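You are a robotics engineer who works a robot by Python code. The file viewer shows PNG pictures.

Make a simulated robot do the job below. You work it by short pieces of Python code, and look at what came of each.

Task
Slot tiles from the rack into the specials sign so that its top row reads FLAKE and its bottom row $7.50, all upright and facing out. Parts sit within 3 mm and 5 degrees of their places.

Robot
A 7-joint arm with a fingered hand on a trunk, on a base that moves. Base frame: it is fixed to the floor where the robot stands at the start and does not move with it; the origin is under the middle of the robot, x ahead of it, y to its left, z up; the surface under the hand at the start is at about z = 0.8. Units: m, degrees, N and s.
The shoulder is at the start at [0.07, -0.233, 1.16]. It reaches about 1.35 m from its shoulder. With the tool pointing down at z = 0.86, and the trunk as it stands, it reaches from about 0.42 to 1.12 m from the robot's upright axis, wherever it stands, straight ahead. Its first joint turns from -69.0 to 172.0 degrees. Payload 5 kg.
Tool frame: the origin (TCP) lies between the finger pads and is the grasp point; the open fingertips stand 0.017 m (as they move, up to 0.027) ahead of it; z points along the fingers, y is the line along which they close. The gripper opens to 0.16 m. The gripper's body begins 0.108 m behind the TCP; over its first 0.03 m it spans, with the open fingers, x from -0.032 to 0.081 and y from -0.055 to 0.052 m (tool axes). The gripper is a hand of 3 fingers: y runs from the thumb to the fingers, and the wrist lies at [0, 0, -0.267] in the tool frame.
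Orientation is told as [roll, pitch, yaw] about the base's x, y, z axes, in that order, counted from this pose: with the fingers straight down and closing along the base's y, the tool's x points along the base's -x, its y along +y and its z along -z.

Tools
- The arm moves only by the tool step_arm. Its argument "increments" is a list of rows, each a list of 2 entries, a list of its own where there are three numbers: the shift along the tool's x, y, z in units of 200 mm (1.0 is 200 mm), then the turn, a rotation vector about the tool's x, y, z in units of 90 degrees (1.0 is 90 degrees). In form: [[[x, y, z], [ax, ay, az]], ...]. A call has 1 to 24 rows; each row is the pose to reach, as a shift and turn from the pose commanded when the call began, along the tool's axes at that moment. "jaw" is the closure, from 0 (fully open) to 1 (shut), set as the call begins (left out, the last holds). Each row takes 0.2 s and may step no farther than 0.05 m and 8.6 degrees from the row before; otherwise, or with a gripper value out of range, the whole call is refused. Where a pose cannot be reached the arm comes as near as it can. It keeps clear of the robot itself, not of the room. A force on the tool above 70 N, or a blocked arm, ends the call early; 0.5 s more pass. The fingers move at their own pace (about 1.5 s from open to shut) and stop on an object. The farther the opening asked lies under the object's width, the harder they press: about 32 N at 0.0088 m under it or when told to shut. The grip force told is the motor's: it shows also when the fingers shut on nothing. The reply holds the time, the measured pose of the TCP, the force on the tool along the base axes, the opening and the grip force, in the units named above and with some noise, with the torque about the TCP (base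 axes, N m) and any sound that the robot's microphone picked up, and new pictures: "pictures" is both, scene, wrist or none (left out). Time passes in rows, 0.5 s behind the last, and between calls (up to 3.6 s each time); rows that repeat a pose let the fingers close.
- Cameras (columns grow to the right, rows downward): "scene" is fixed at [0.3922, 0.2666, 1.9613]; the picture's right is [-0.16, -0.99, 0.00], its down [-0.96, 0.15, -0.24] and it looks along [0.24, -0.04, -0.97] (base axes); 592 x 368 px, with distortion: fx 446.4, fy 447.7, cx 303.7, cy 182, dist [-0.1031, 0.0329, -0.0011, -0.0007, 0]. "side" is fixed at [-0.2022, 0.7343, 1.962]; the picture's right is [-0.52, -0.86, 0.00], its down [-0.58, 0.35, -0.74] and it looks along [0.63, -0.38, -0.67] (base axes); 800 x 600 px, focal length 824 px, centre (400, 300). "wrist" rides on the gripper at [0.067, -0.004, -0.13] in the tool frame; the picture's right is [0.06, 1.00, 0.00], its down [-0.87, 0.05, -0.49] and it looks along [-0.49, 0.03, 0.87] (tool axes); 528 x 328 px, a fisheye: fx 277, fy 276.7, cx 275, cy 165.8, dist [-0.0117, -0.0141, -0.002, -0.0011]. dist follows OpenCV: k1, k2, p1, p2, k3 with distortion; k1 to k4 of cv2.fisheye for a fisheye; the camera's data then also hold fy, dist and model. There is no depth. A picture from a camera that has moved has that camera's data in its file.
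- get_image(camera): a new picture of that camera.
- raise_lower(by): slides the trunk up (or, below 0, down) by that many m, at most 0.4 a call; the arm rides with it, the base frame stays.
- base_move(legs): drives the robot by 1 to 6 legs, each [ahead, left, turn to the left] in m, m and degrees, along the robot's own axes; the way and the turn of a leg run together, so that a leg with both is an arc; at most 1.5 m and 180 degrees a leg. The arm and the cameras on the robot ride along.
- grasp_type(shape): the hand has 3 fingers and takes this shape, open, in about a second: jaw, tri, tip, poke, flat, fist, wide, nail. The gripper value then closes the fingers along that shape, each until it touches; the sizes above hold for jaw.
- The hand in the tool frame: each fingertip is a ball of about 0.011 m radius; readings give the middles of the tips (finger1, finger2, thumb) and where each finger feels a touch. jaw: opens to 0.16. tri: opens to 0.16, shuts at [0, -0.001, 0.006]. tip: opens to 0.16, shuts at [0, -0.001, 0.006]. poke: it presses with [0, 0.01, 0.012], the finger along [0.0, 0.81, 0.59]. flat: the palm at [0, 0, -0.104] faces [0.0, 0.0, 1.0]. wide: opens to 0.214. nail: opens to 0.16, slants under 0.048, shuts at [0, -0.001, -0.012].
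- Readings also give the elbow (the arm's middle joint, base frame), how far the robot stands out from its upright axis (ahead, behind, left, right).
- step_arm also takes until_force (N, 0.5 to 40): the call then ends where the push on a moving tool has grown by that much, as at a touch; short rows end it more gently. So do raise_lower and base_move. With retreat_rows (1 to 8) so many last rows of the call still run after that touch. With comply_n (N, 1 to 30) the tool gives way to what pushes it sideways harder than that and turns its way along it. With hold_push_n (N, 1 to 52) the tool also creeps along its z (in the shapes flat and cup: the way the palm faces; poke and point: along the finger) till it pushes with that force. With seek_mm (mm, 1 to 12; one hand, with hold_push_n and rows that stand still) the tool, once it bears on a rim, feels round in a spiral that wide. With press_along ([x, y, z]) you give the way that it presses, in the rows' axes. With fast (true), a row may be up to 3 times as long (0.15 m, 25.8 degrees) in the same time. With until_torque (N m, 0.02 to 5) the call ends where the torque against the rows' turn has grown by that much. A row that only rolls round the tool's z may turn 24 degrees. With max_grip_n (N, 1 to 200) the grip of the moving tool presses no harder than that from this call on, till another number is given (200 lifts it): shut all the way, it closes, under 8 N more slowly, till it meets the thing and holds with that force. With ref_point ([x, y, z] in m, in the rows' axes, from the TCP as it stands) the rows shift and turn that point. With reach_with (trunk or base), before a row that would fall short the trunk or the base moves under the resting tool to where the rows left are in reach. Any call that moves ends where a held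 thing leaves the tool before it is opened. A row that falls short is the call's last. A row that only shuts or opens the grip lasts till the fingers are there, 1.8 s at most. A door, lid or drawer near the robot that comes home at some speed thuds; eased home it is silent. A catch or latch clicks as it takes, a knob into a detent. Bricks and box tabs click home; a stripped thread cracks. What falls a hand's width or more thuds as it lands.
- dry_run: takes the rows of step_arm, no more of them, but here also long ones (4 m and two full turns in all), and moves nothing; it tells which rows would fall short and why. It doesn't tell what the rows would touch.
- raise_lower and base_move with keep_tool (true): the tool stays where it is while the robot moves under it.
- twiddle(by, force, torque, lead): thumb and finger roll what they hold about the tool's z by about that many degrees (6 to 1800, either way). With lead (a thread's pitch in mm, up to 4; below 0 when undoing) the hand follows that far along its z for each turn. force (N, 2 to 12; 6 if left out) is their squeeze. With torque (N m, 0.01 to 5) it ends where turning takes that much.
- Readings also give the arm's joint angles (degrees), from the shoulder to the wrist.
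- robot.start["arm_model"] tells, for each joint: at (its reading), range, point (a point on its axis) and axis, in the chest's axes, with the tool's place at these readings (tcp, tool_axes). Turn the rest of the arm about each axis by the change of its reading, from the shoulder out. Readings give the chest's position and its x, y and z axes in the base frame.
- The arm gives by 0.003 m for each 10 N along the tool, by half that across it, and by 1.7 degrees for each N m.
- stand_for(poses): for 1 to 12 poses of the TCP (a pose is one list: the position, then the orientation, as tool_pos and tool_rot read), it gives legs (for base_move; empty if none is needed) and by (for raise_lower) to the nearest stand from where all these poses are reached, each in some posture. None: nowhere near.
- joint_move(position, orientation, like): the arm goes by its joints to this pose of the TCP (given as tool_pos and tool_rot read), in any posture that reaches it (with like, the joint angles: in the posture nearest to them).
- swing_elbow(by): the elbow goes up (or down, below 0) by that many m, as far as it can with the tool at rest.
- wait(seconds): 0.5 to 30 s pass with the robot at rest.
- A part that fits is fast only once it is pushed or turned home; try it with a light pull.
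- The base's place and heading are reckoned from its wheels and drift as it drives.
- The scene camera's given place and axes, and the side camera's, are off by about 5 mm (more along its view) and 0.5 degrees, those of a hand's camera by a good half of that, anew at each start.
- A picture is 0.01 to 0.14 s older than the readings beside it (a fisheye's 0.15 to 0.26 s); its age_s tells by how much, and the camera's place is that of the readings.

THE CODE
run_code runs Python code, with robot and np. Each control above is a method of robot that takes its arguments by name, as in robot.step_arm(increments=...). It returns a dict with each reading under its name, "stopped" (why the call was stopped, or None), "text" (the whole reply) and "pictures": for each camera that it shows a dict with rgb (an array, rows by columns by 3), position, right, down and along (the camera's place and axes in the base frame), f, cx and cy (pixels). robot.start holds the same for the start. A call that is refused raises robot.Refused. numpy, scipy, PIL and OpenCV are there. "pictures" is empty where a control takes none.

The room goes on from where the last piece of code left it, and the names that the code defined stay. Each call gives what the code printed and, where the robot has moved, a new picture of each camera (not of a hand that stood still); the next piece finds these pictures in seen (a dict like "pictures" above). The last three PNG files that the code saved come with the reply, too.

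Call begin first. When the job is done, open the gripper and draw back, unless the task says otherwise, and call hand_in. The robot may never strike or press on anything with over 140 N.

Request:
begin()

```text
The code runs in /workdir/runs/start0.
time_s: 0.0
tool_pos: [0.7697, 0.0457, 1.2069]
tool_rot: [0.0, 0.1, 0.0]
wrist_force: [0.5, 0.2, 0.4]
torque: [-0.02, 0.01, 0.0]
width: 0.1601
grasp_force: 0.0
shape: jaw
fingertips: [[0.015, 0.0902, 0.0071], [-0.0155, 0.0898, 0.0071], [0.0005, -0.0922, 0.0054]]
joint angles: [135.0, 8.8, -113.5, 81.5, -83.6, 45.8, 65.8]
elbow: [0.4777, -0.2854, 1.5451]
trunk travel left (down, up): [-0.55, 0.39]
robot x, y, heading: [0.0036, 0.0006, -0.0]
stands out: [0.833, 0.28, 0.28, 0.379]
chest position: [0.0025, -0.0017, 1.1613]
chest axes: [[1.0, 0.0, -0.0022], [0.0, 1.0, 0.0009], [0.0022, -0.0009, 1.0]]
at 0 s; pictures: scene, wrist, side
```

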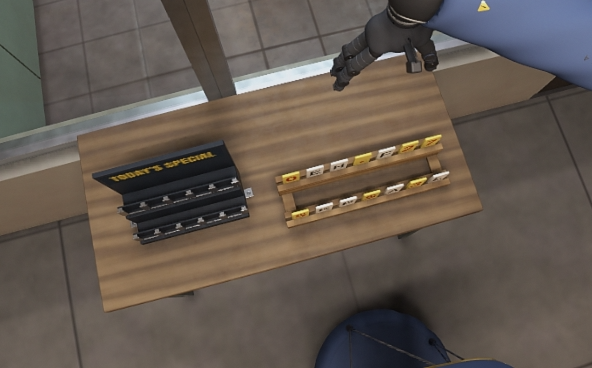

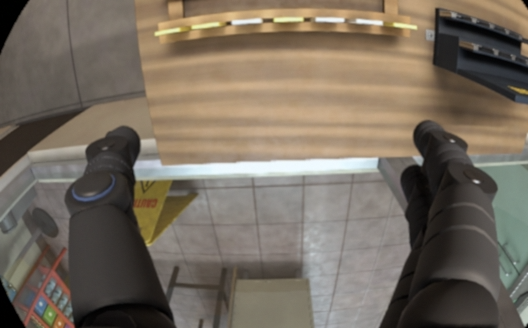

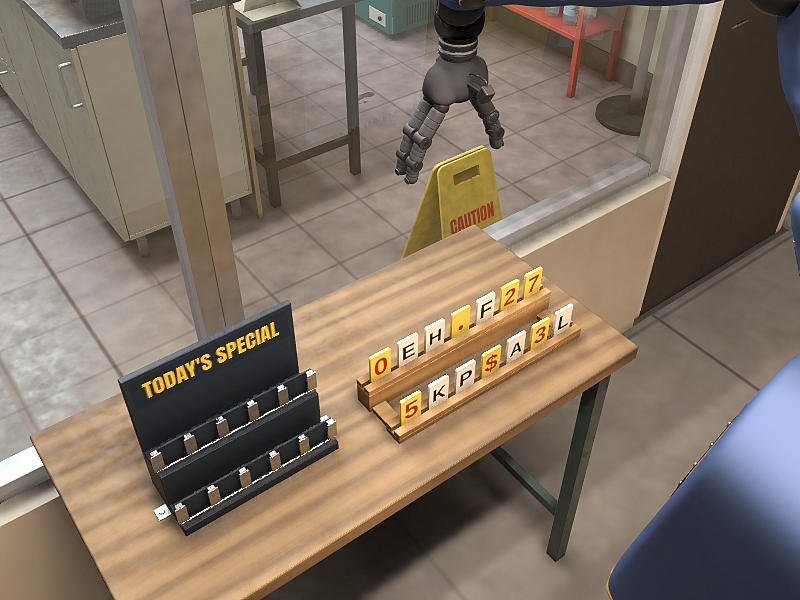

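```python
from PIL import Image
import cv2
s=robot.start
print(s.keys())
for k,v in s.items():
    if k not in('pictures','text'): print(k,v)
for c,p in s['pictures'].items():
    print(c,{k:(v if k!='rgb' else v.shape) for k,v in p.items()})
def crop(p,box,sc,name):
    rgb=p['rgb'] if isinstance(p,dict) else p
    im=Image.fromarray(rgb).crop(box); im=im.resize((int(im.width*sc),int(im.height*sc)),Image.BICUBIC); im.save(name)
P0=s['pictures']
crop(P0['side'],(100,280,360,550),4,'a.png')
crop(P0['side'],(340,250,600,460),4,'b.png')
crop(P0['scene'],(80,110,480,270),3.5,'c.png')
```

```text
dict_keys(['stopped', 'text', 'time_s', 'tool_pos', 'tool_rot', 'wrist_force', 'torque', 'width', 'grasp_force', 'shape', 'fingertips', 'joint angles', 'elbow', 'trunk travel left (down, up)', 'robot x, y, heading', 'stands out', 'chest position', 'chest axes', 'pictures', 'arm_model'])
stopped None
time_s 0.0
tool_pos [0.7697, 0.0457, 1.2069]
tool_rot [0.0, 0.1, 0.0]
wrist_force [0.5, 0.2, 0.4]
torque [-0.02, 0.01, 0.0]
width 0.1601
grasp_force 0.0
shape jaw
fingertips [[0.015, 0.0902, 0.0071], [-0.0155, 0.0898, 0.0071], [0.0005, -0.0922, 0.0054]]
joint angles [135.0, 8.8, -113.5, 81.5, -83.6, 45.8, 65.8]
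elbow [0.4777, -0.2854, 1.5451]
trunk travel left (down, up) [-0.55, 0.39]
robot x, y, heading [0.0036, 0.0006, -0.0]
stands out [0.833, 0.28, 0.28, 0.379]
chest position [0.0025, -0.0017, 1.1613]
chest axes [[1.0, 0.0, -0.0022], [0.0, 1.0, 0.0009], [0.0022, -0.0009, 1.0]]
arm_model {'at': [134.98, 8.85, -113.46, 81.53, -83.63, 45.79, 65.81], 'range': [[-66.0, 170.0], [-23.0, 147.0], [-147.0, 147.0], [2.0, 144.0], [-84.0, 84.0], [-115.0, 115.0], [-172.0, 172.0]], 'point': [[0.0674, -0.1442, -0.0011], [0.0674, -0.2322, -0.001], [0.1849, -0.258, 0.117], [0.4735, -0.284, 0.3853], [0.701, 0.0759, 0.3799], [0.7629, 0.0481, 0.3144], [0.7631, 0.0481, 0.2594]], 'axis': [[0.0, -1.0, 0.0009], [0.7084, -0.0006, -0.7058], [0.6974, -0.1532, 0.7001], [-0.6066, 0.394, 0.6905], [0.6336, -0.2849, 0.7193], [0.4099, 0.9121, 0.0003], [0.0033, -0.0012, -1.0]], 'slides': [False, False, False, False, False, False, False], 'tcp': [0.7638, 0.0478, 0.0477], 'tool_axes': [[-1.0, 0.0001, -0.0033], [0.0001, 1.0, -0.0012], [0.0033, -0.0012, -1.0]]}
scene {'position': array([0.3922, 0.2666, 1.9613]), 'right': array([-0.1586, -0.9873,  0.    ]), 'down': array([-0.9583,  0.154 , -0.2406]), 'along': array([ 0.2375, -0.0382, -0.9706]), 'f': 446.4, 'cx': 303.7, 'cy': 182.0, 'fy': 447.7, 'dist': array([-0.1031,  0.0329, -0.0011, -0.0007,  0.    ]), 'model': 'radial', 'age_s': 0.054, 'rgb': (368, 592, 3)}
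wrist {'position': array([0.7031, 0.0417, 1.3357]), 'right': array([-6.220e-02,  9.981e-01, -1.000e-04]), 'down': array([0.8692, 0.0541, 0.4916]), 'along': array([ 0.4907,  0.0305, -0.8708]), 'f': 277.0, 'cx': 275.0, 'cy': 165.8, 'fy': 276.7, 'dist': array([-0.0117, -0.0141, -0.002 , -0.0011]), 'model': 'fisheye', 'age_s': 0.231, 'rgb': (328, 528, 3)}
side {'position': array([-0.2022,  0.7343,  1.962 ]), 'right': array([-0.5168, -0.8561,  0.    ]), 'down': array([-0.5765,  0.348 , -0.7393]), 'along': array([ 0.6329, -0.382 , -0.6734]), 'f': 824.2, 'cx': 400.0, 'cy': 300.0, 'age_s': 0.091, 'rgb': (600, 800, 3)}
at 0 s; pictures: a.png, b.png, c.png
```

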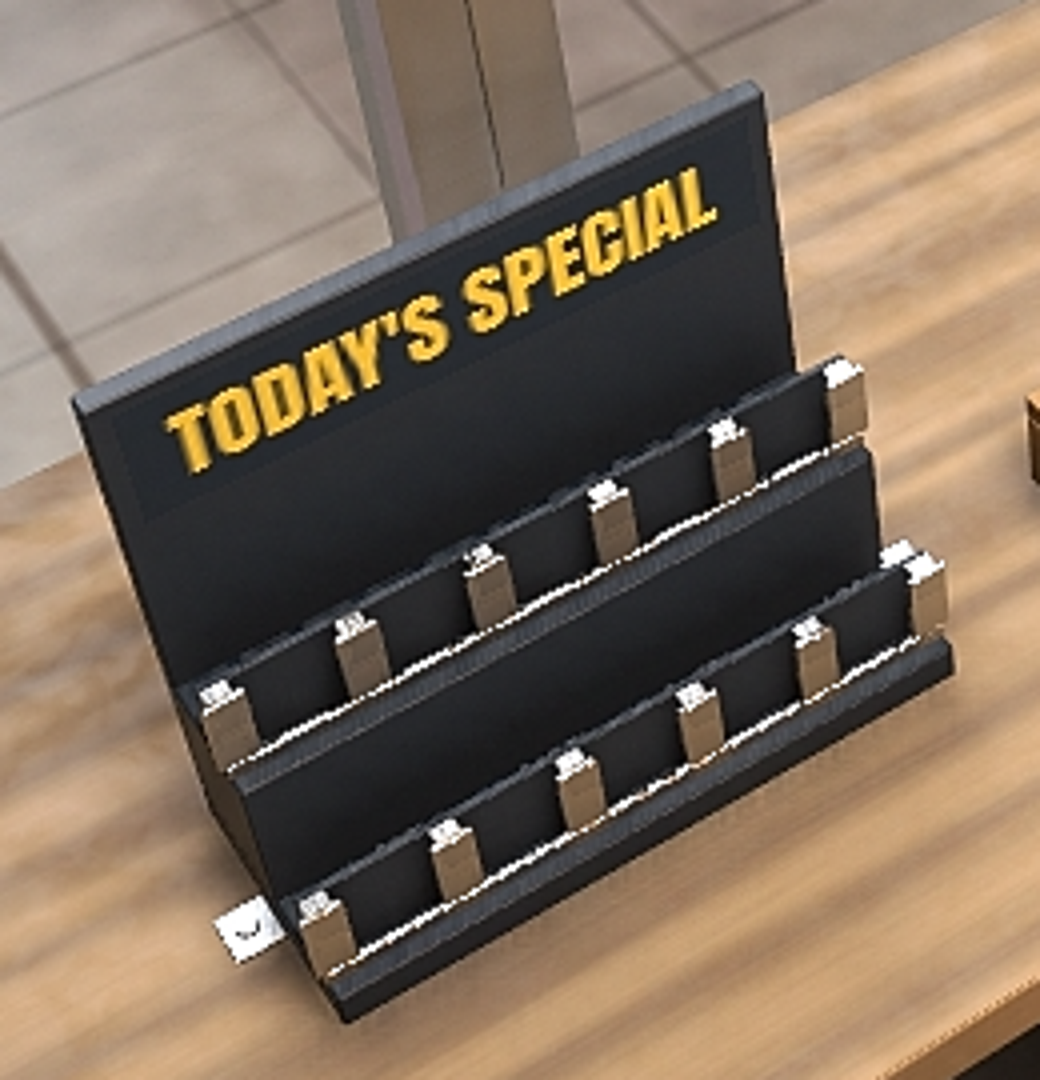

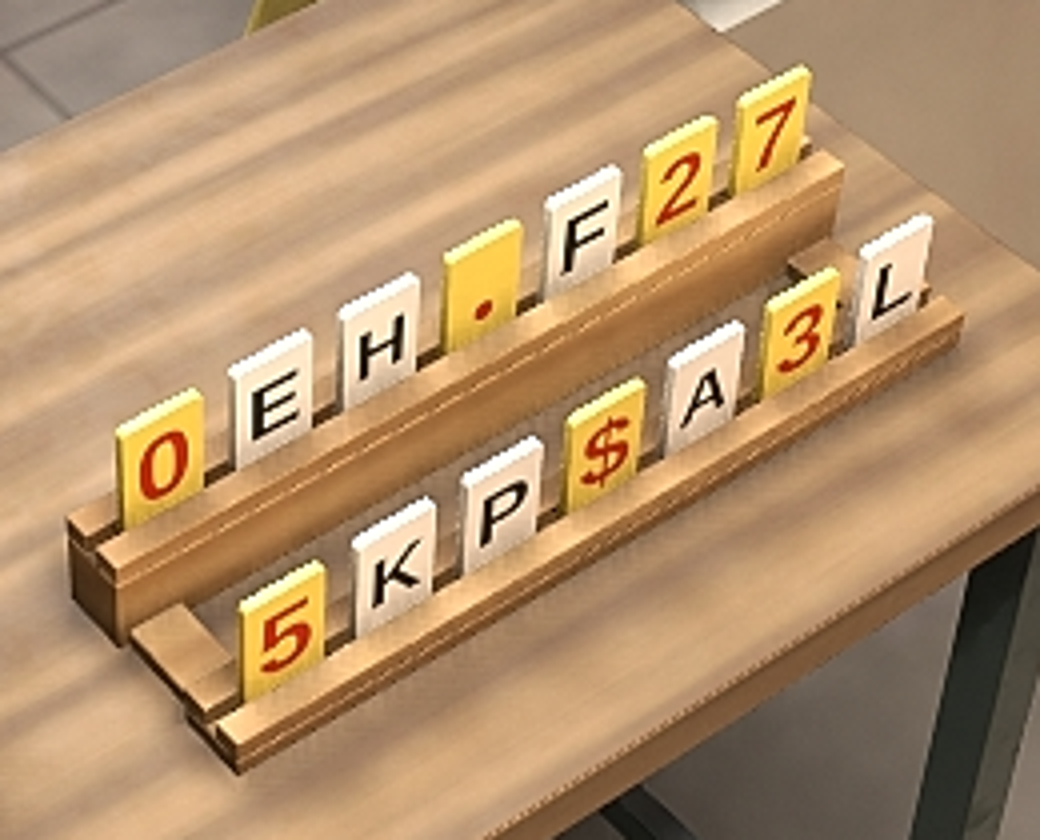

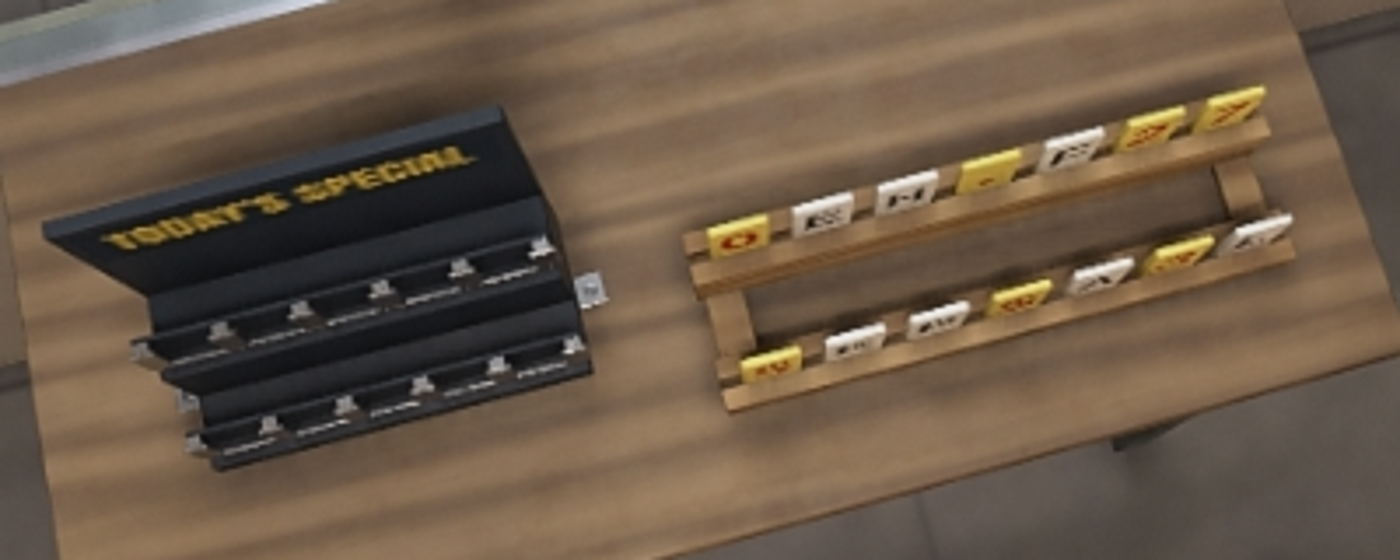

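```python
from scipy.spatial.transform import Rotation as Rot
from scipy.optimize import least_squares
np.set_printoptions(precision=4,suppress=True,linewidth=160)
def camR(p): return np.array([p['right'],p['down'],p['along']],float)
def camK(p): return np.array([[p['f'],0,p['cx']],[0,p.get('fy',p['f']),p['cy']],[0,0,1.]])
def proj(p,X):
    X=np.atleast_2d(np.array(X,float)); Y=(X-p['position'])@camR(p).T
    m=p.get('model')
    if m=='fisheye':
        r=np.hypot(Y[:,0],Y[:,1]); th=np.arctan2(r,Y[:,2]); k=p['dist']
        td=th*(1+k[0]*th**2+k[1]*th**4+k[2]*th**6+k[3]*th**8)
        s=td/np.maximum(r,1e-12)
        return np.c_[p['f']*Y[:,0]*s+p['cx'],p['fy']*Y[:,1]*s+p['cy']]
    d=np.array(p.get('dist',np.zeros(5)),float)
    return cv2.projectPoints(Y.reshape(-1,1,3),np.zeros(3),np.zeros(3),camK(p),d)[0].reshape(-1,2)
def ray(p,uv):
    uv=np.array(uv,float).reshape(-1,1,2); m=p.get('model')
    if m=='fisheye':
        xd=(uv[:,0,0]-p['cx'])/p['f']; yd=(uv[:,0,1]-p['cy'])/p['fy']; td=np.hypot(xd,yd); th=td.copy(); k=p['dist']
        for _ in range(20): th=td/(1+k[0]*th**2+k[1]*th**4+k[2]*th**6+k[3]*th**8)
        d=np.c_[xd/np.maximum(td,1e-12)*np.sin(th),yd/np.maximum(td,1e-12)*np.sin(th),np.cos(th)]
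    else:
        n=cv2.undistortPoints(uv,camK(p),np.array(p.get('dist',np.zeros(5)),float)).reshape(-1,2); d=np.c_[n,np.ones(len(n))]
    d=d@camR(p); d/=np.linalg.norm(d,axis=1)[:,None]
    return d[0] if len(d)==1 else d
def tri(*obs):
    A=np.zeros((3,3));b=np.zeros(3)
    for p,uv in obs:
        d=ray(p,uv);M=np.eye(3)-np.outer(d,d);A+=M;b+=M@p['position']
    X=np.linalg.solve(A,b)
    return X,[np.round(proj(p,X)[0]-uv,1) for p,uv in obs]
def onz(p,uv,z):
    d=ray(p,uv); return p['position']+d*(z-p['position'][2])/d[2]
def A(u,v): return (100+u/4-.5,280+v/4-.5)
def B(u,v): return (340+u/4-.5,250+v/4-.5)
def C(u,v): return (80+u/3.5-.5,110+v/3.5-.5)
sc,sd=P0['scene'],P0['side']
pairs={'0top':(B(159,406),C(737,222)),'7top':(B(772,83),C(1236,94)),'5top':(B(282,578),C(771,353)),'Ltop':(B(896,232),C(1263,220)),
'signTL':(A(78,408),C(48,232)),'signTR':(A(757,88),C(501,113)),
'up0':(A(220,697),C(142,350)),'up1':(A(355,628),C(220,330)),'up4':(A(728,432),C(461,267)),'up5':(A(845,372),C(541,245)),
'lo0':(A(320,905),C(196,443)),'lo1':(A(450,833),C(269,424)),'lo4':(A(812,632),C(498,365)),'lo5':(A(926,570),C(573,344)),
'tabFR':((637,349),(482,209)),'tabBL':((31,438),(77,136)),'tabBR':((477,226),(424,50))}
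for k,(a,c) in pairs.items(): print(k,*tri((sd,a),(sc,c)))
```

```text
0top [0.6682 0.2532 0.9381] [array([-1.2, -0.2]), array([0.8, 0.5])]
7top [ 0.7041 -0.1066  0.9368] [array([-1.8,  0. ]), array([1.2, 0.6])]
5top [0.5818 0.2438 0.9049] [array([-1.3, -0.2]), array([0.8, 0.5])]
Ltop [ 0.6195 -0.1181  0.9006] [array([-2.4,  0.1]), array([1.6, 0.8])]
signTL [0.6936 0.6674 1.0721] [array([0.5, 0.2]), array([-0.3, -0.2])]
signTR [0.7211 0.3853 1.0748] [array([-0.6, -0.1]), array([0.4, 0.3])]
up0 [0.6402 0.6578 0.9566] [array([-0.5, -0.1]), array([0.3, 0.2])]
up1 [0.6448 0.6034 0.9577] [array([-0.9, -0.3]), array([0.5, 0.3])]
up4 [0.6616 0.439  0.9582] [array([-1. , -0.3]), array([0.6, 0.4])]
up5 [0.6677 0.3841 0.9577] [array([-1.4, -0.4]), array([0.9, 0.6])]
lo0 [0.586  0.6518 0.8848] [array([-0.5, -0.1]), array([0.3, 0.2])]
lo1 [0.5907 0.598  0.8862] [array([-1. , -0.2]), array([0.5, 0.3])]
lo4 [0.6076 0.4341 0.8843] [array([-0.9, -0.2]), array([0.5, 0.3])]
lo5 [0.6136 0.3794 0.8835] [array([-1.4, -0.3]), array([0.9, 0.5])]
tabFR [ 0.5237 -0.2401  0.8073] [array([-1.9,  0.2]), array([1.3, 0.6])]
tabBL [0.8993 0.8206 0.8199] [array([-0.8, -0.3]), array([0.5, 0.3])]
tabBR [ 0.9988 -0.1886  0.8203] [array([-2.8, -0.3]), array([1.9, 1. ])]
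at 0 s; pictures: none, as the robot has not moved
```

```python
import time
R0=np.diag([-1.,1,-1])
def rpy2R(r): return Rot.from_euler('xyz',r,degrees=True).as_matrix()@R0
def R2rpy(R): return Rot.from_matrix(R@R0.T).as_euler('xyz',degrees=True)
class S: pass
st=S(); st.last=robot.start; st.p=np.array(robot.start['tool_pos']); st.R=rpy2R(robot.start['tool_rot'])
def rows_to(p,R,step=0.04,astep=7,p0=None,R0_=None,hold=0,n=None):
    p0=st.p if p0 is None else p0; Ra=st.R if R0_ is None else R0_
    d=Ra.T@(np.array(p)-p0); rv=Rot.from_matrix(Ra.T@R).as_rotvec(degrees=True)
    if n is None: n=int(max(1,np.ceil(np.linalg.norm(d)/step),np.ceil(np.linalg.norm(rv)/astep)))
    rows=[[list(map(float,d*(i/n)/0.2)),list(map(float,rv*(i/n)/90))] for i in range(1,n+1)]
    return rows+[rows[-1]]*hold
def show(r,keys=('tool_pos','tool_rot','wrist_force','torque','width','grasp_force')):
    print(' | '.join(f"{k}={r.get(k)}" for k in keys), '| STOP:'+str(r['stopped']) if r['stopped'] else '')
for yaw in (96,-84):
  for p in ([0.62,-0.118,0.89],[0.70,-0.106,0.93],[0.645,0.63,0.975],[0.59,0.625,0.9]):
    R=rpy2R([0,0,yaw])
    r=robot.dry_run(increments=rows_to(p,R,n=10))
    print(yaw,p,r['text'])
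```

```text
96 [0.62, -0.118, 0.89] every row is in reach
fingertips at the last pose, as now bent (base frame): [[0.531, -0.141, 0.882], [0.528, -0.112, 0.882], [0.71, -0.107, 0.885]]
96 [0.7, -0.106, 0.93] every row is in reach
fingertips at the last pose, as now bent (base frame): [[0.611, -0.129, 0.923], [0.608, -0.1, 0.923], [0.79, -0.095, 0.925]]
96 [0.645, 0.63, 0.975] would fall short: row 6, 7, 8, 9, 10 (row 6: the arm would meet the robot's body; short by 0.031 m and 5.0 degrees; no clear posture reaches the last pose from here; it does with the base 0.0 m ahead and 0.2 to the left; with reach_with the robot looks for a place from which the rows are in reach)
fingertips at the last pose, as now bent (base frame): [[0.556, 0.607, 0.967], [0.553, 0.636, 0.967], [0.735, 0.641, 0.97]]
96 [0.59, 0.625, 0.9] would fall short: row 7, 8, 9, 10 (row 7: the arm would meet the robot's body; short by 0.065 m and 9.0 degrees; no clear posture reaches the last pose from here; it does with the base 0.0 m ahead and 0.2 to the left; it does with the tool turned by [30.0, 3.0, 0.0] degrees about the base axes; with reach_with the robot looks for a place from which the rows are in reach)
fingertips at the last pose, as now bent (base frame): [[0.501, 0.602, 0.892], [0.498, 0.631, 0.892], [0.68, 0.636, 0.895]]
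-84 [0.62, -0.118, 0.89] every row is in reach
fingertips at the last pose, as now bent (base frame): [[0.707, -0.093, 0.883], [0.71, -0.123, 0.883], [0.527, -0.127, 0.884]]
-84 [0.7, -0.106, 0.93] every row is in reach
fingertips at the last pose, as now bent (base frame): [[0.787, -0.081, 0.923], [0.79, -0.111, 0.923], [0.607, -0.115, 0.925]]
-84 [0.645, 0.63, 0.975] would fall short: row 7, 8, 9, 10 (row 7: joint 2, 5 at its end (1 is at the shoulder); short by 0.032 m and 4.0 degrees; no clear posture reaches the last pose from here; it does with the base 0.0 m ahead and 0.2 to the left; with reach_with the robot looks for a place from which the rows are in reach)
fingertips at the last pose, as now bent (base frame): [[0.732, 0.655, 0.968], [0.735, 0.625, 0.968], [0.552, 0.621, 0.969]]
-84 [0.59, 0.625, 0.9] would fall short: row 7, 8, 9, 10 (row 7: joint 2, 5 at its end (1 is at the shoulder); short by 0.008 m and 1.0 degrees; no clear posture reaches the last pose from here; it does with the base 0.0 m ahead and 0.2 to the left and the trunk moved by 0.15; it does with the tool turned by [30.0, 3.0, 0.0] degrees about the base axes; with reach_with the robot looks for a place from which the rows are in reach)
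fingertips at the last pose, as now bent (base frame): [[0.677, 0.65, 0.892], [0.68, 0.62, 0.893], [0.497, 0.616, 0.894]]
at 0 s; pictures: scene, wrist, side
```

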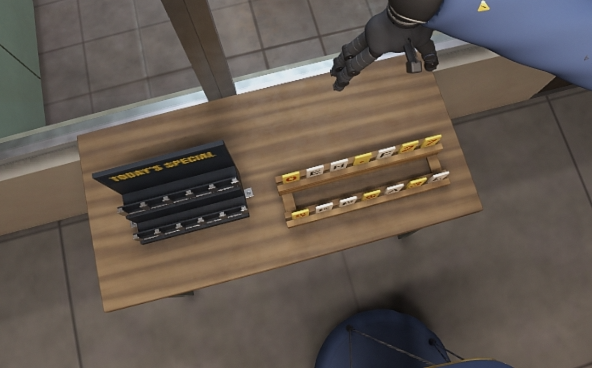

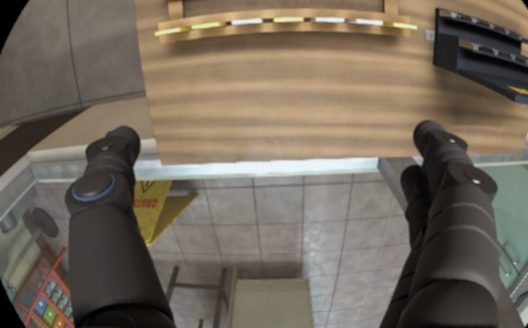

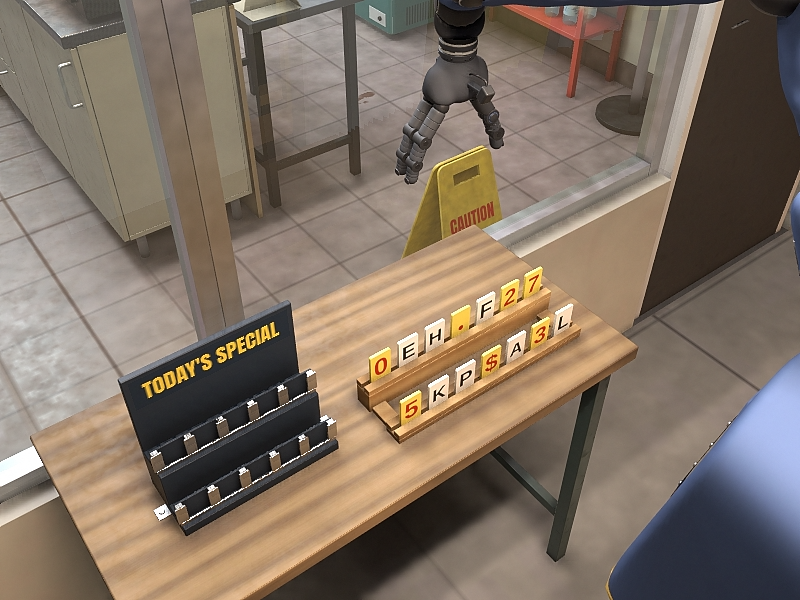

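```python
for yaw in (96,-84):
    poses=[p+[0,0,yaw] for p in ([0.62,-0.118,0.89],[0.70,-0.106,0.93],[0.645,0.63,0.975],[0.59,0.625,0.9],[0.645,0.63,1.1],[0.58,0.244,0.89],[0.62,-0.118,1.05])]
    print(yaw,robot.stand_for(poses=poses)['text'])
crop(P0['scene'],(0,0,592,368),2.5,'a.png')
```

```text
96 legs: [[0.075, 0.225, 0.0]]
by: 0.0
-84 legs: [[0.0, 0.225, 0.0], [0.0, 0.0, 15.0]]
by: 0.0
at 0 s; pictures: scene, wrist, side, a.png
```

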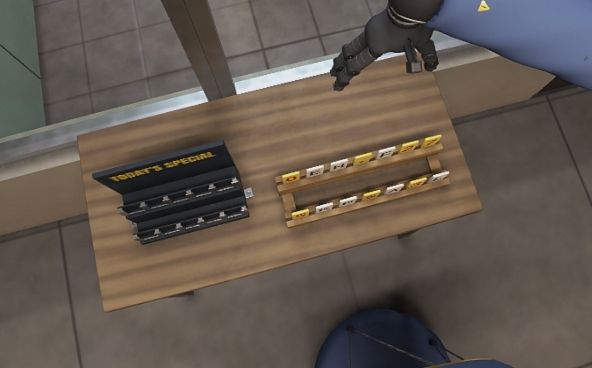

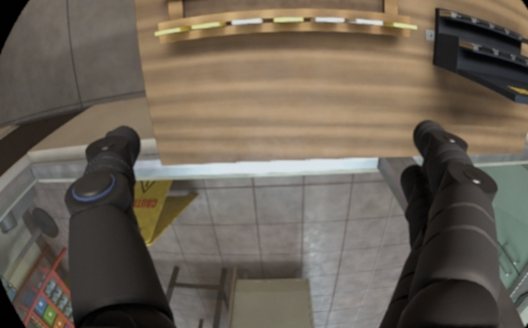

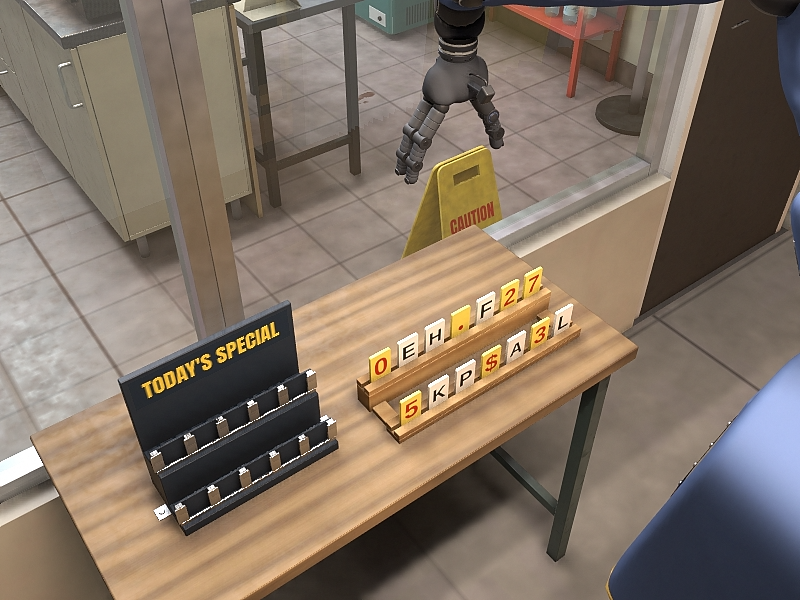

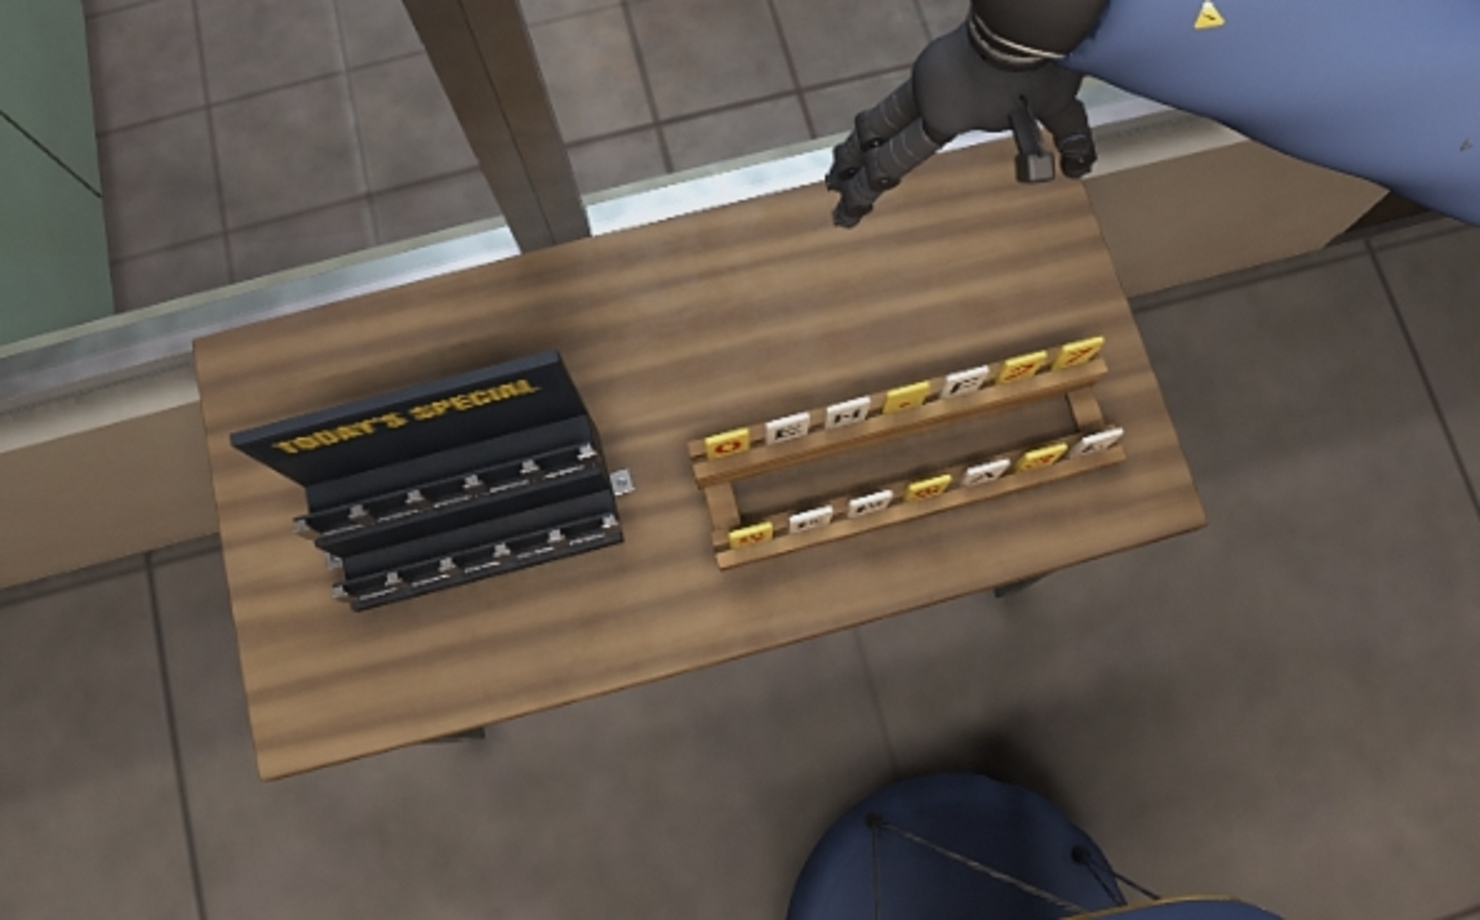

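```python
r=robot.base_move(legs=[[-0.02,0.38,0]])
print(r['text'])
st.last=r; st.p=np.array(r['tool_pos']); st.R=rpy2R(r['tool_rot'])
for yaw in (96,-84):
  for p in ([0.62,-0.118,0.89],[0.70,-0.106,0.93],[0.645,0.63,0.975],[0.59,0.625,0.9]):
    R=rpy2R([0,0,yaw])
    r=robot.dry_run(increments=rows_to(p,R,n=10))
    print(yaw,p,r['text'].split('\n')[0])
```

```text
time_s: 2.4
tool_pos: [0.746, 0.4223, 1.2055]
tool_rot: [0.1, 0.1, 0.4]
wrist_force: [0.1, -0.1, -0.1]
torque: [0.0, -0.02, -0.02]
width: 0.1602
grasp_force: 0.0
shape: jaw
fingertips: [[0.0149, 0.0906, 0.0066], [-0.0147, 0.09, 0.0059], [0.0005, -0.0922, 0.0054]]
joint angles: [135.0, 8.9, -113.5, 81.5, -83.7, 45.8, 65.7]
elbow: [0.4573, 0.093, 1.544]
trunk travel left (down, up): [-0.55, 0.39]
robot x, y, heading: [-0.0235, 0.3719, 0.3]
stands out: [0.834, 0.28, 0.28, 0.38]
chest position: [-0.0201, 0.3715, 1.1619]
chest axes: [[1.0, 0.0078, -0.0023], [-0.0078, 1.0, 0.0014], [0.0023, -0.0014, 1.0]]
96 [0.62, -0.118, 0.89] every row is in reach
96 [0.7, -0.106, 0.93] every row is in reach
96 [0.645, 0.63, 0.975] every row is in reach
96 [0.59, 0.625, 0.9] every row is in reach
-84 [0.62, -0.118, 0.89] every row is in reach
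-84 [0.7, -0.106, 0.93] every row is in reach
-84 [0.645, 0.63, 0.975] would fall short: row 10 (row 10: joint 5, 7 at its end (1 is at the shoulder); short by 0.01 m and 3.0 degrees; another posture of the arm reaches the last pose; with reach_with the robot looks for a place from which the rows are in reach)
-84 [0.59, 0.625, 0.9] would fall short: row 9, 10 (row 9: joint 5, 7 at its end (1 is at the shoulder); short by 0.004 m and 1.0 degrees; another posture of the arm reaches the last pose; with reach_with the robot looks for a place from which the rows are in reach)
at 2 s; pictures: scene, wrist, side
```

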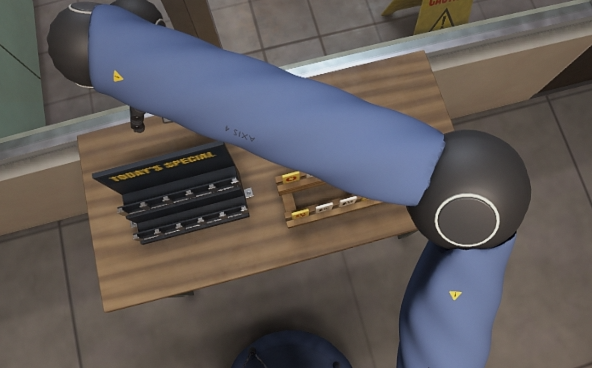

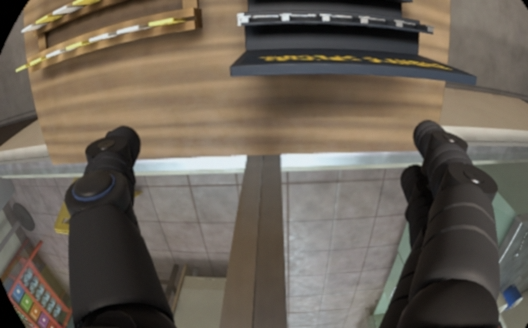

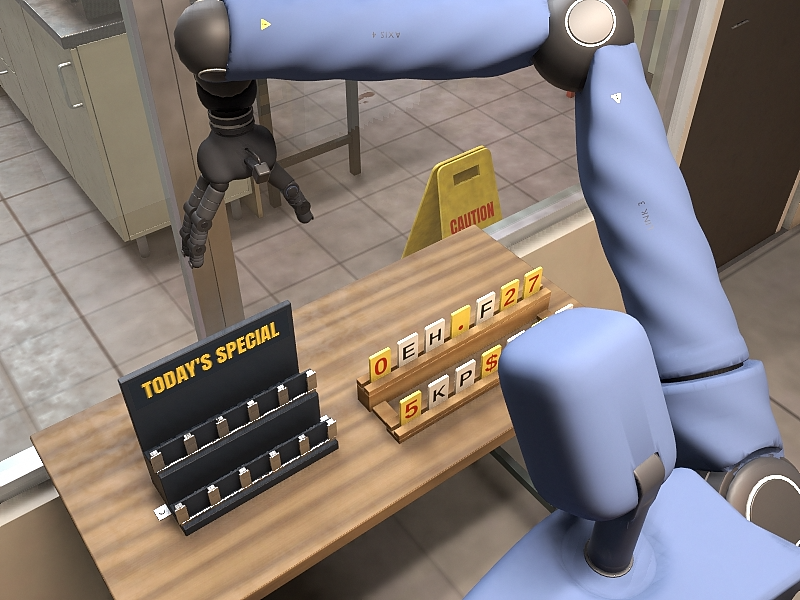

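```python
LOG=[]
def step(rows,**kw):
    r=robot.step_arm(increments=rows,**kw); st.last=r; return r
def move(p,rpy=None,R=None,step_=0.04,astep=7,hold=0,quiet=False,n=None,**kw):
    if R is None: R=st.R if rpy is None else rpy2R(rpy)
    p=np.array(p,float)
    rows=rows_to(p,R,step_,astep,n=n)
    if len(rows)+hold>24:
        # split in halves
        rv=Rot.from_matrix(st.R.T@R).as_rotvec()
        r=move((st.p+p)/2,R=st.R@Rot.from_rotvec(rv/2).as_matrix(),step_=step_,astep=astep,quiet=True,**kw)
        if r['stopped']: 
            show(r); return r
        return move(p,R=R,step_=step_,astep=astep,hold=hold,quiet=quiet,**kw)
    r=step(rows+[rows[-1]]*hold,**kw)
    if r['stopped']:
        st.p=np.array(r['tool_pos']); st.R=rpy2R(r['tool_rot'])
    else:
        st.p=p; st.R=R
    if not quiet: show(r)
    return r
VIEWS={}
def snap(name,cam='wrist'):
    robot.wait(seconds=0.5)
    r=robot.get_image(camera=cam); p=dict(r['pictures'][cam])
    p['reading']={k:v for k,v in r.items() if k not in('pictures',)}
    VIEWS[name]=p; return p
r=move([0.56,0.52,1.13],[0,0,6],jaw=0.0)
p=snap('s1'); print(p['reading'])
crop(p,(0,0,528,328),3,'a.png')
```

```text
tool_pos=[0.56, 0.5218, 1.1315] | tool_rot=[-0.5, -0.4, 5.9] | wrist_force=[-0.2, 1.0, 0.2] | torque=[-0.04, 0.03, 0.01] | width=0.1602 | grasp_force=0.1 
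{'stopped': None, 'text': 'taken', 'taken': ''}
at 5 s; pictures: scene, wrist, side, a.png
```

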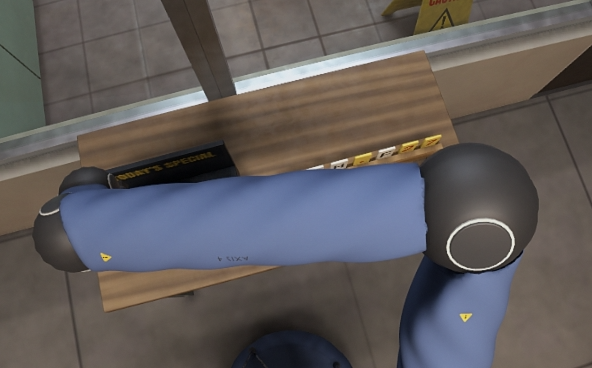

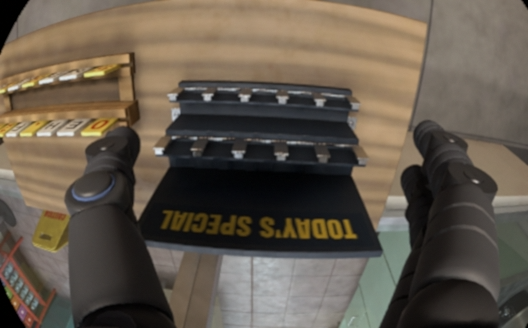

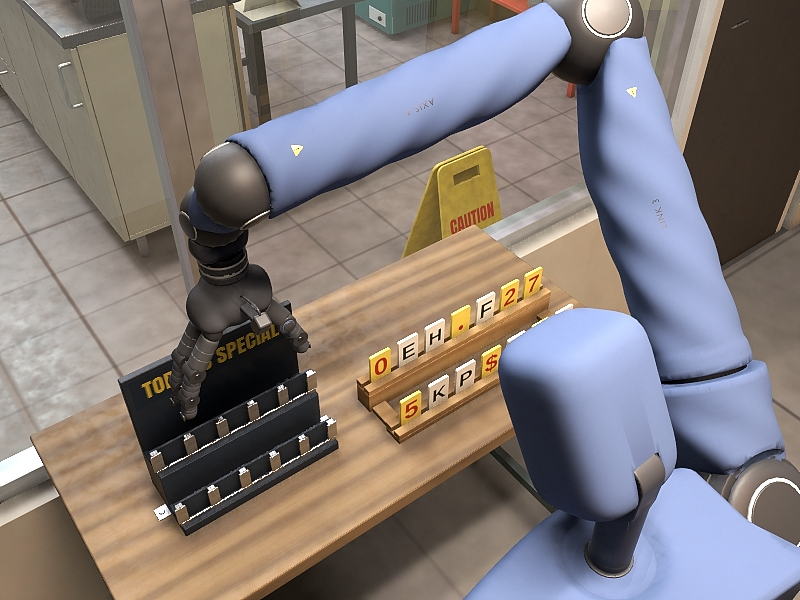

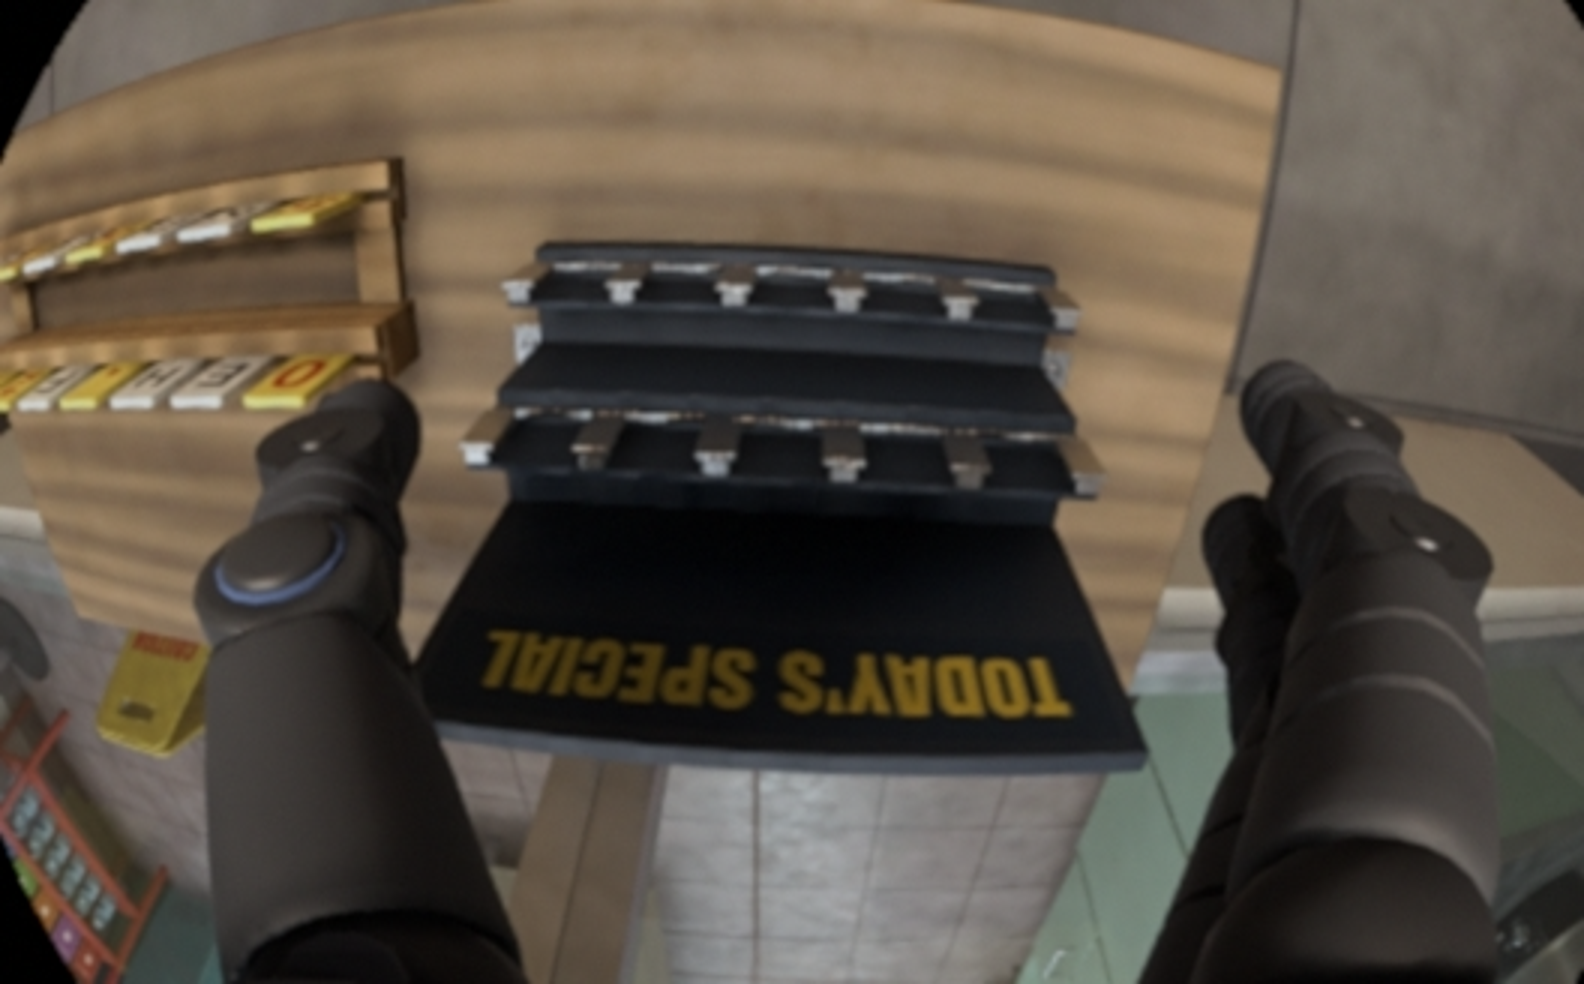

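```python
def snap(name,cam='wrist',n=3):
    w=robot.wait(seconds=0.5); st.last=w
    ps=[robot.get_image(camera=cam)['pictures'][cam] for i in range(n)]
    p=dict(ps[0]); p['rgb']=np.mean([q['rgb'].astype(float) for q in ps],0).round().astype(np.uint8)
    for k in('position','right','down','along'): p[k]=np.mean([q[k] for q in ps],0)
    p['all']=[(q['position'],q['along']) for q in ps]
    p['tp']=np.array(w['tool_pos']); p['tR']=rpy2R(w['tool_rot']); p['cp']=st.p.copy(); p['cR']=st.R.copy(); p['tips']=w['fingertips']
    VIEWS[name]=p; return p
for i in range(4): show(robot.wait(seconds=0.5))
p=snap('s1'); print(p['all'])
r=move([0.60,0.52,1.02],[0,0,6])
p=snap('s2'); print(p['all'],p['tp'])
crop(p,(100,0,450,240),4.5,'a.png')
```

```text
tool_pos=[0.5596, 0.5215, 1.1311] | tool_rot=[0.0, 0.0, 6.0] | wrist_force=[0.5, 0.2, 0.4] | torque=[-0.03, 0.02, -0.02] | width=0.1602 | grasp_force=0.0 
tool_pos=[0.5597, 0.5215, 1.1311] | tool_rot=[0.0, -0.1, 6.0] | wrist_force=[0.7, -0.1, 0.1] | torque=[0.01, -0.04, 0.03] | width=0.1602 | grasp_force=0.1 
tool_pos=[0.5597, 0.5215, 1.1312] | tool_rot=[0.0, -0.1, 6.0] | wrist_force=[0.0, 0.0, -0.3] | torque=[-0.03, -0.02, 0.0] | width=0.1602 | grasp_force=0.1 
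tool_pos=[0.5596, 0.5215, 1.1311] | tool_rot=[0.0, -0.1, 6.0] | wrist_force=[0.2, 0.2, 0.2] | torque=[-0.01, 0.01, 0.03] | width=0.1602 | grasp_force=0.0 
[(array([0.4941, 0.5118, 1.262 ]), array([ 0.4869,  0.0811, -0.8697])), (array([0.4941, 0.5118, 1.262 ]), array([ 0.4869,  0.0811, -0.8697])), (array([0.4941, 0.5118, 1.262 ]), array([ 0.4869,  0.0811, -0.8697]))]
tool_pos=[0.5979, 0.5245, 1.0207] | tool_rot=[0.0, 0.0, 6.0] | wrist_force=[0.4, 0.2, 0.8] | torque=[0.03, 0.0, -0.05] | width=0.1602 | grasp_force=0.0 
[(array([0.5334, 0.5143, 1.1507]), array([ 0.4851,  0.0822, -0.8706])), (array([0.5334, 0.5143, 1.1507]), array([ 0.4851,  0.0822, -0.8706])), (array([0.5334, 0.5143, 1.1507]), array([ 0.4851,  0.0822, -0.8706]))] [0.598  0.5243 1.0207]
at 9 s; pictures: scene, wrist, side, a.png
```

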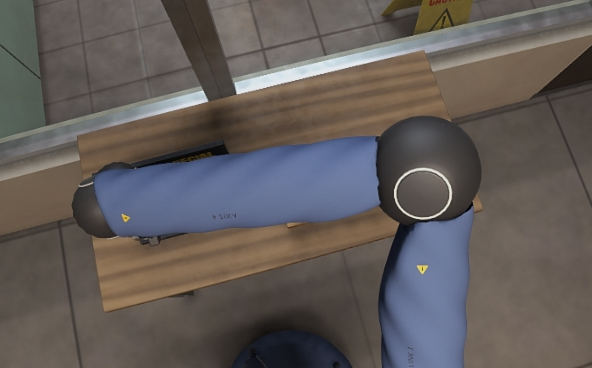

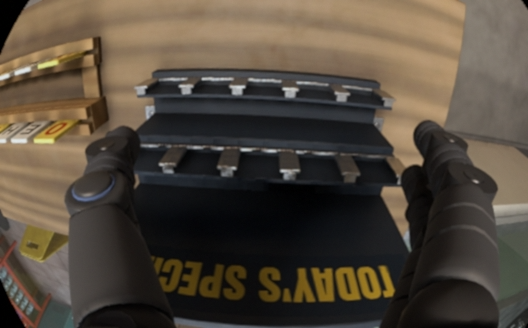

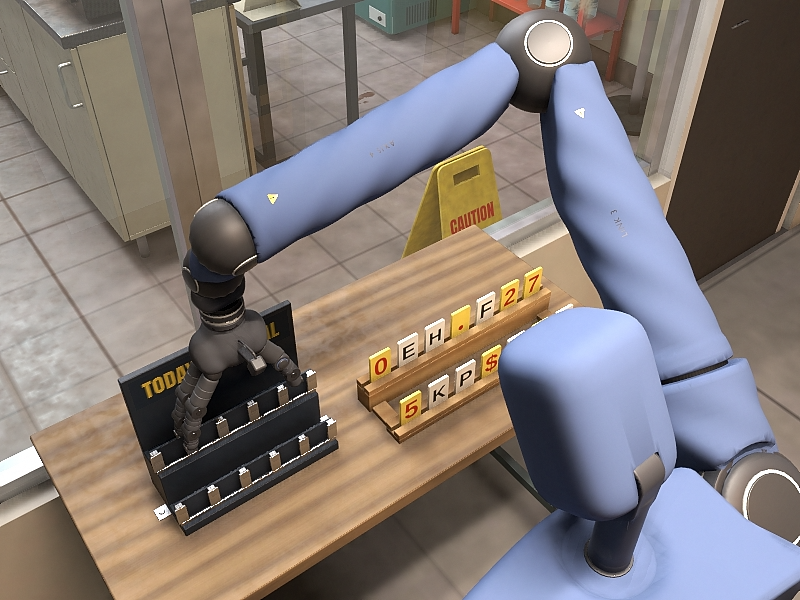

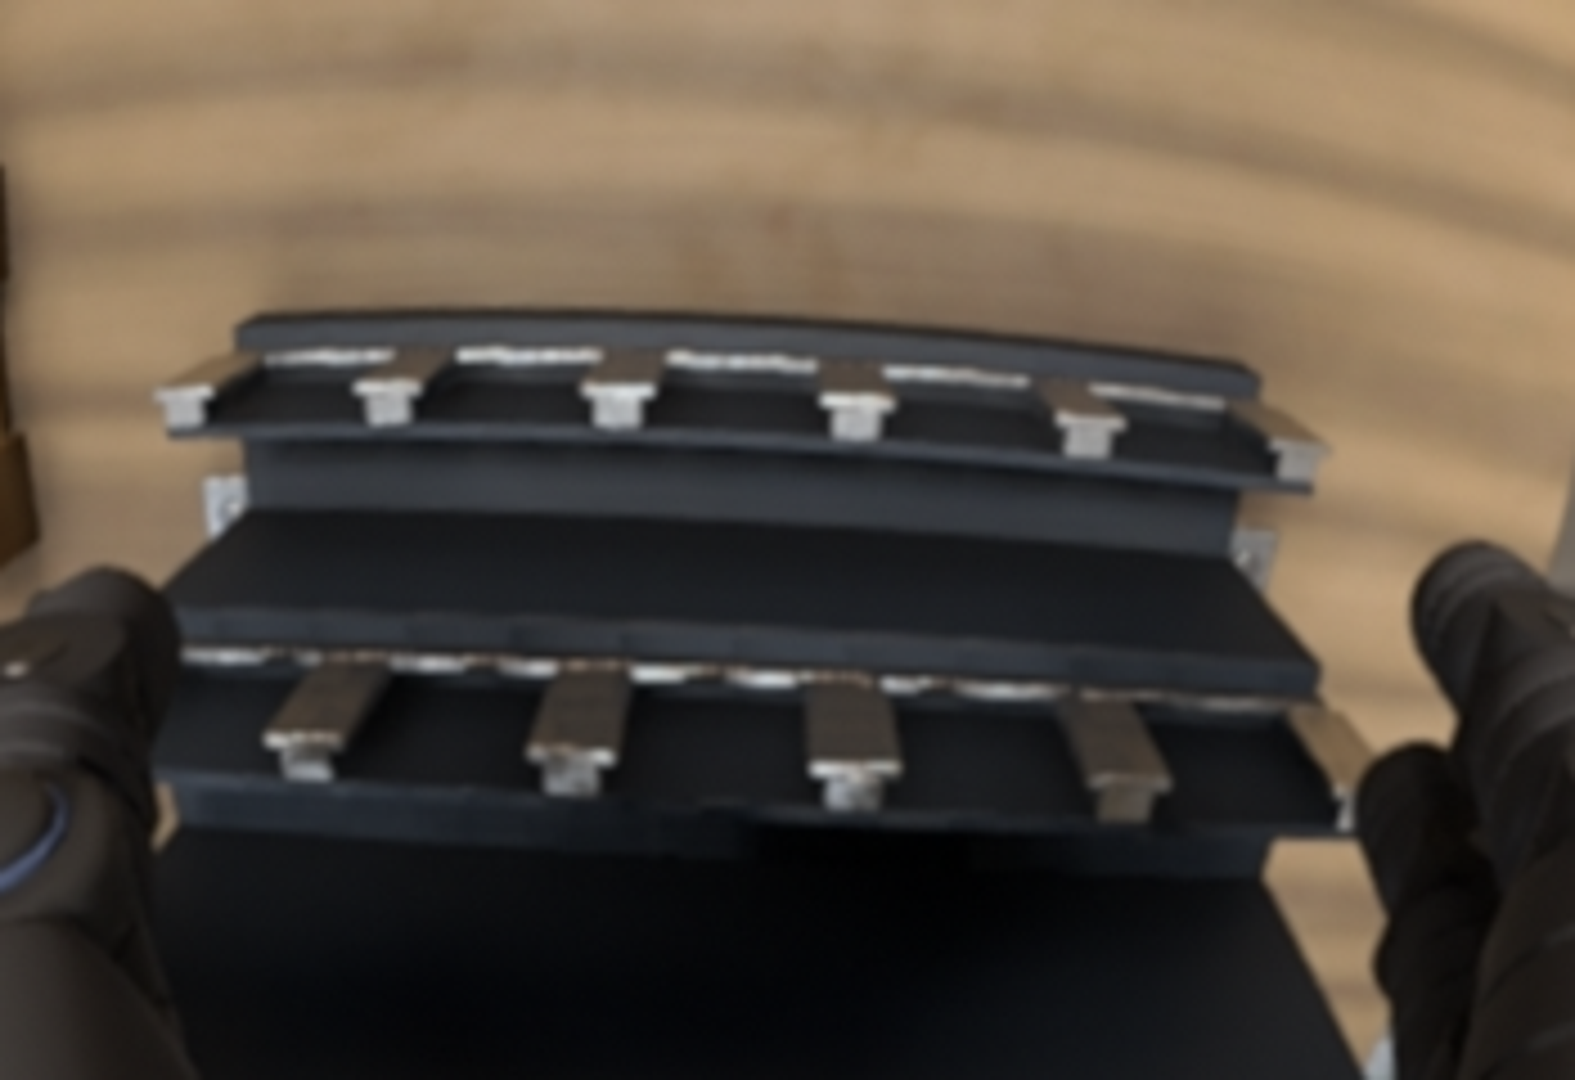

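```python
def sync(sec=0.5):
    w=robot.wait(seconds=sec); st.last=w
    st.p=np.array(w['tool_pos']); st.R=rpy2R(w['tool_rot']); return w
def goto(p,rpy=None,R=None,tol=0.0003,it=3,quiet=False,**kw):
    if R is None: R=st.R.copy() if rpy is None else rpy2R(rpy)
    p=np.array(p,float)
    r=move(p,R=R,quiet=True,**kw)
    if r['stopped']: show(r); return r
    for k in('jaw','n','hold'): kw.pop(k,None)
    for i in range(it+1):
        r=sync()
        e=np.linalg.norm(st.p-p); a=np.degrees(Rot.from_matrix(st.R.T@R).magnitude())
        if (e<tol and a<0.15) or i==it: break
        if e>0.015: print('LARGE ERROR',e); break
        r=move(p,R=R,quiet=True,**kw)
        if r['stopped']: show(r); return r
    if not quiet: show(r)
    return r
sync()
goto([0.56,0.52,1.14],[0,0,6])
r=goto([0.56,0.45,1.14],[0,0,96],jaw=0.85)
print(r['text'])
p=snap('t1'); crop(p,(0,0,528,328),3,'a.png')
q=snap('t1s','side'); crop(q,(150,200,400,450),4,'b.png')
```

```text
tool_pos=[0.5605, 0.5221, 1.1393] | tool_rot=[0.2, 0.5, 5.9] | wrist_force=[0.0, 0.5, -1.0] | torque=[-0.03, 0.01, 0.01] | width=0.1602 | grasp_force=0.0 
tool_pos=[0.56, 0.4501, 1.1397] | tool_rot=[0.0, 0.0, 96.1] | wrist_force=[-0.2, -0.2, 0.1] | torque=[0.03, -0.01, -0.05] | width=0.0251 | grasp_force=0.1 
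time_s: 21.0
tool_pos: [0.56, 0.4501, 1.1397]
tool_rot: [0.0, 0.0, 96.1]
wrist_force: [-0.2, -0.2, 0.1]
mean force: [-0.09, -0.12, -0.22]
torque: [0.03, -0.01, -0.05]
width: 0.0251
grasp_force: 0.1
shape: jaw
fingertips: [[0.0143, 0.0224, 0.0054], [-0.0148, 0.022, 0.0064], [0.0, -0.024, 0.0038]]
joint angles: [146.8, 12.3, -117.0, 113.1, -54.7, 45.6, 6.4]
elbow: [0.3663, 0.0572, 1.6133]
trunk travel left (down, up): [-0.55, 0.39]
robot x, y, heading: [-0.0234, 0.3715, 0.3]
stands out: [0.662, 0.28, 0.28, 0.408]
chest position: [-0.02, 0.3705, 1.161]
chest axes: [[1.0, 0.0077, -0.0017], [-0.0076, 1.0, 0.001], [0.0017, -0.001, 1.0]]
at 22 s; pictures: scene, wrist, side, a.png, b.png
```

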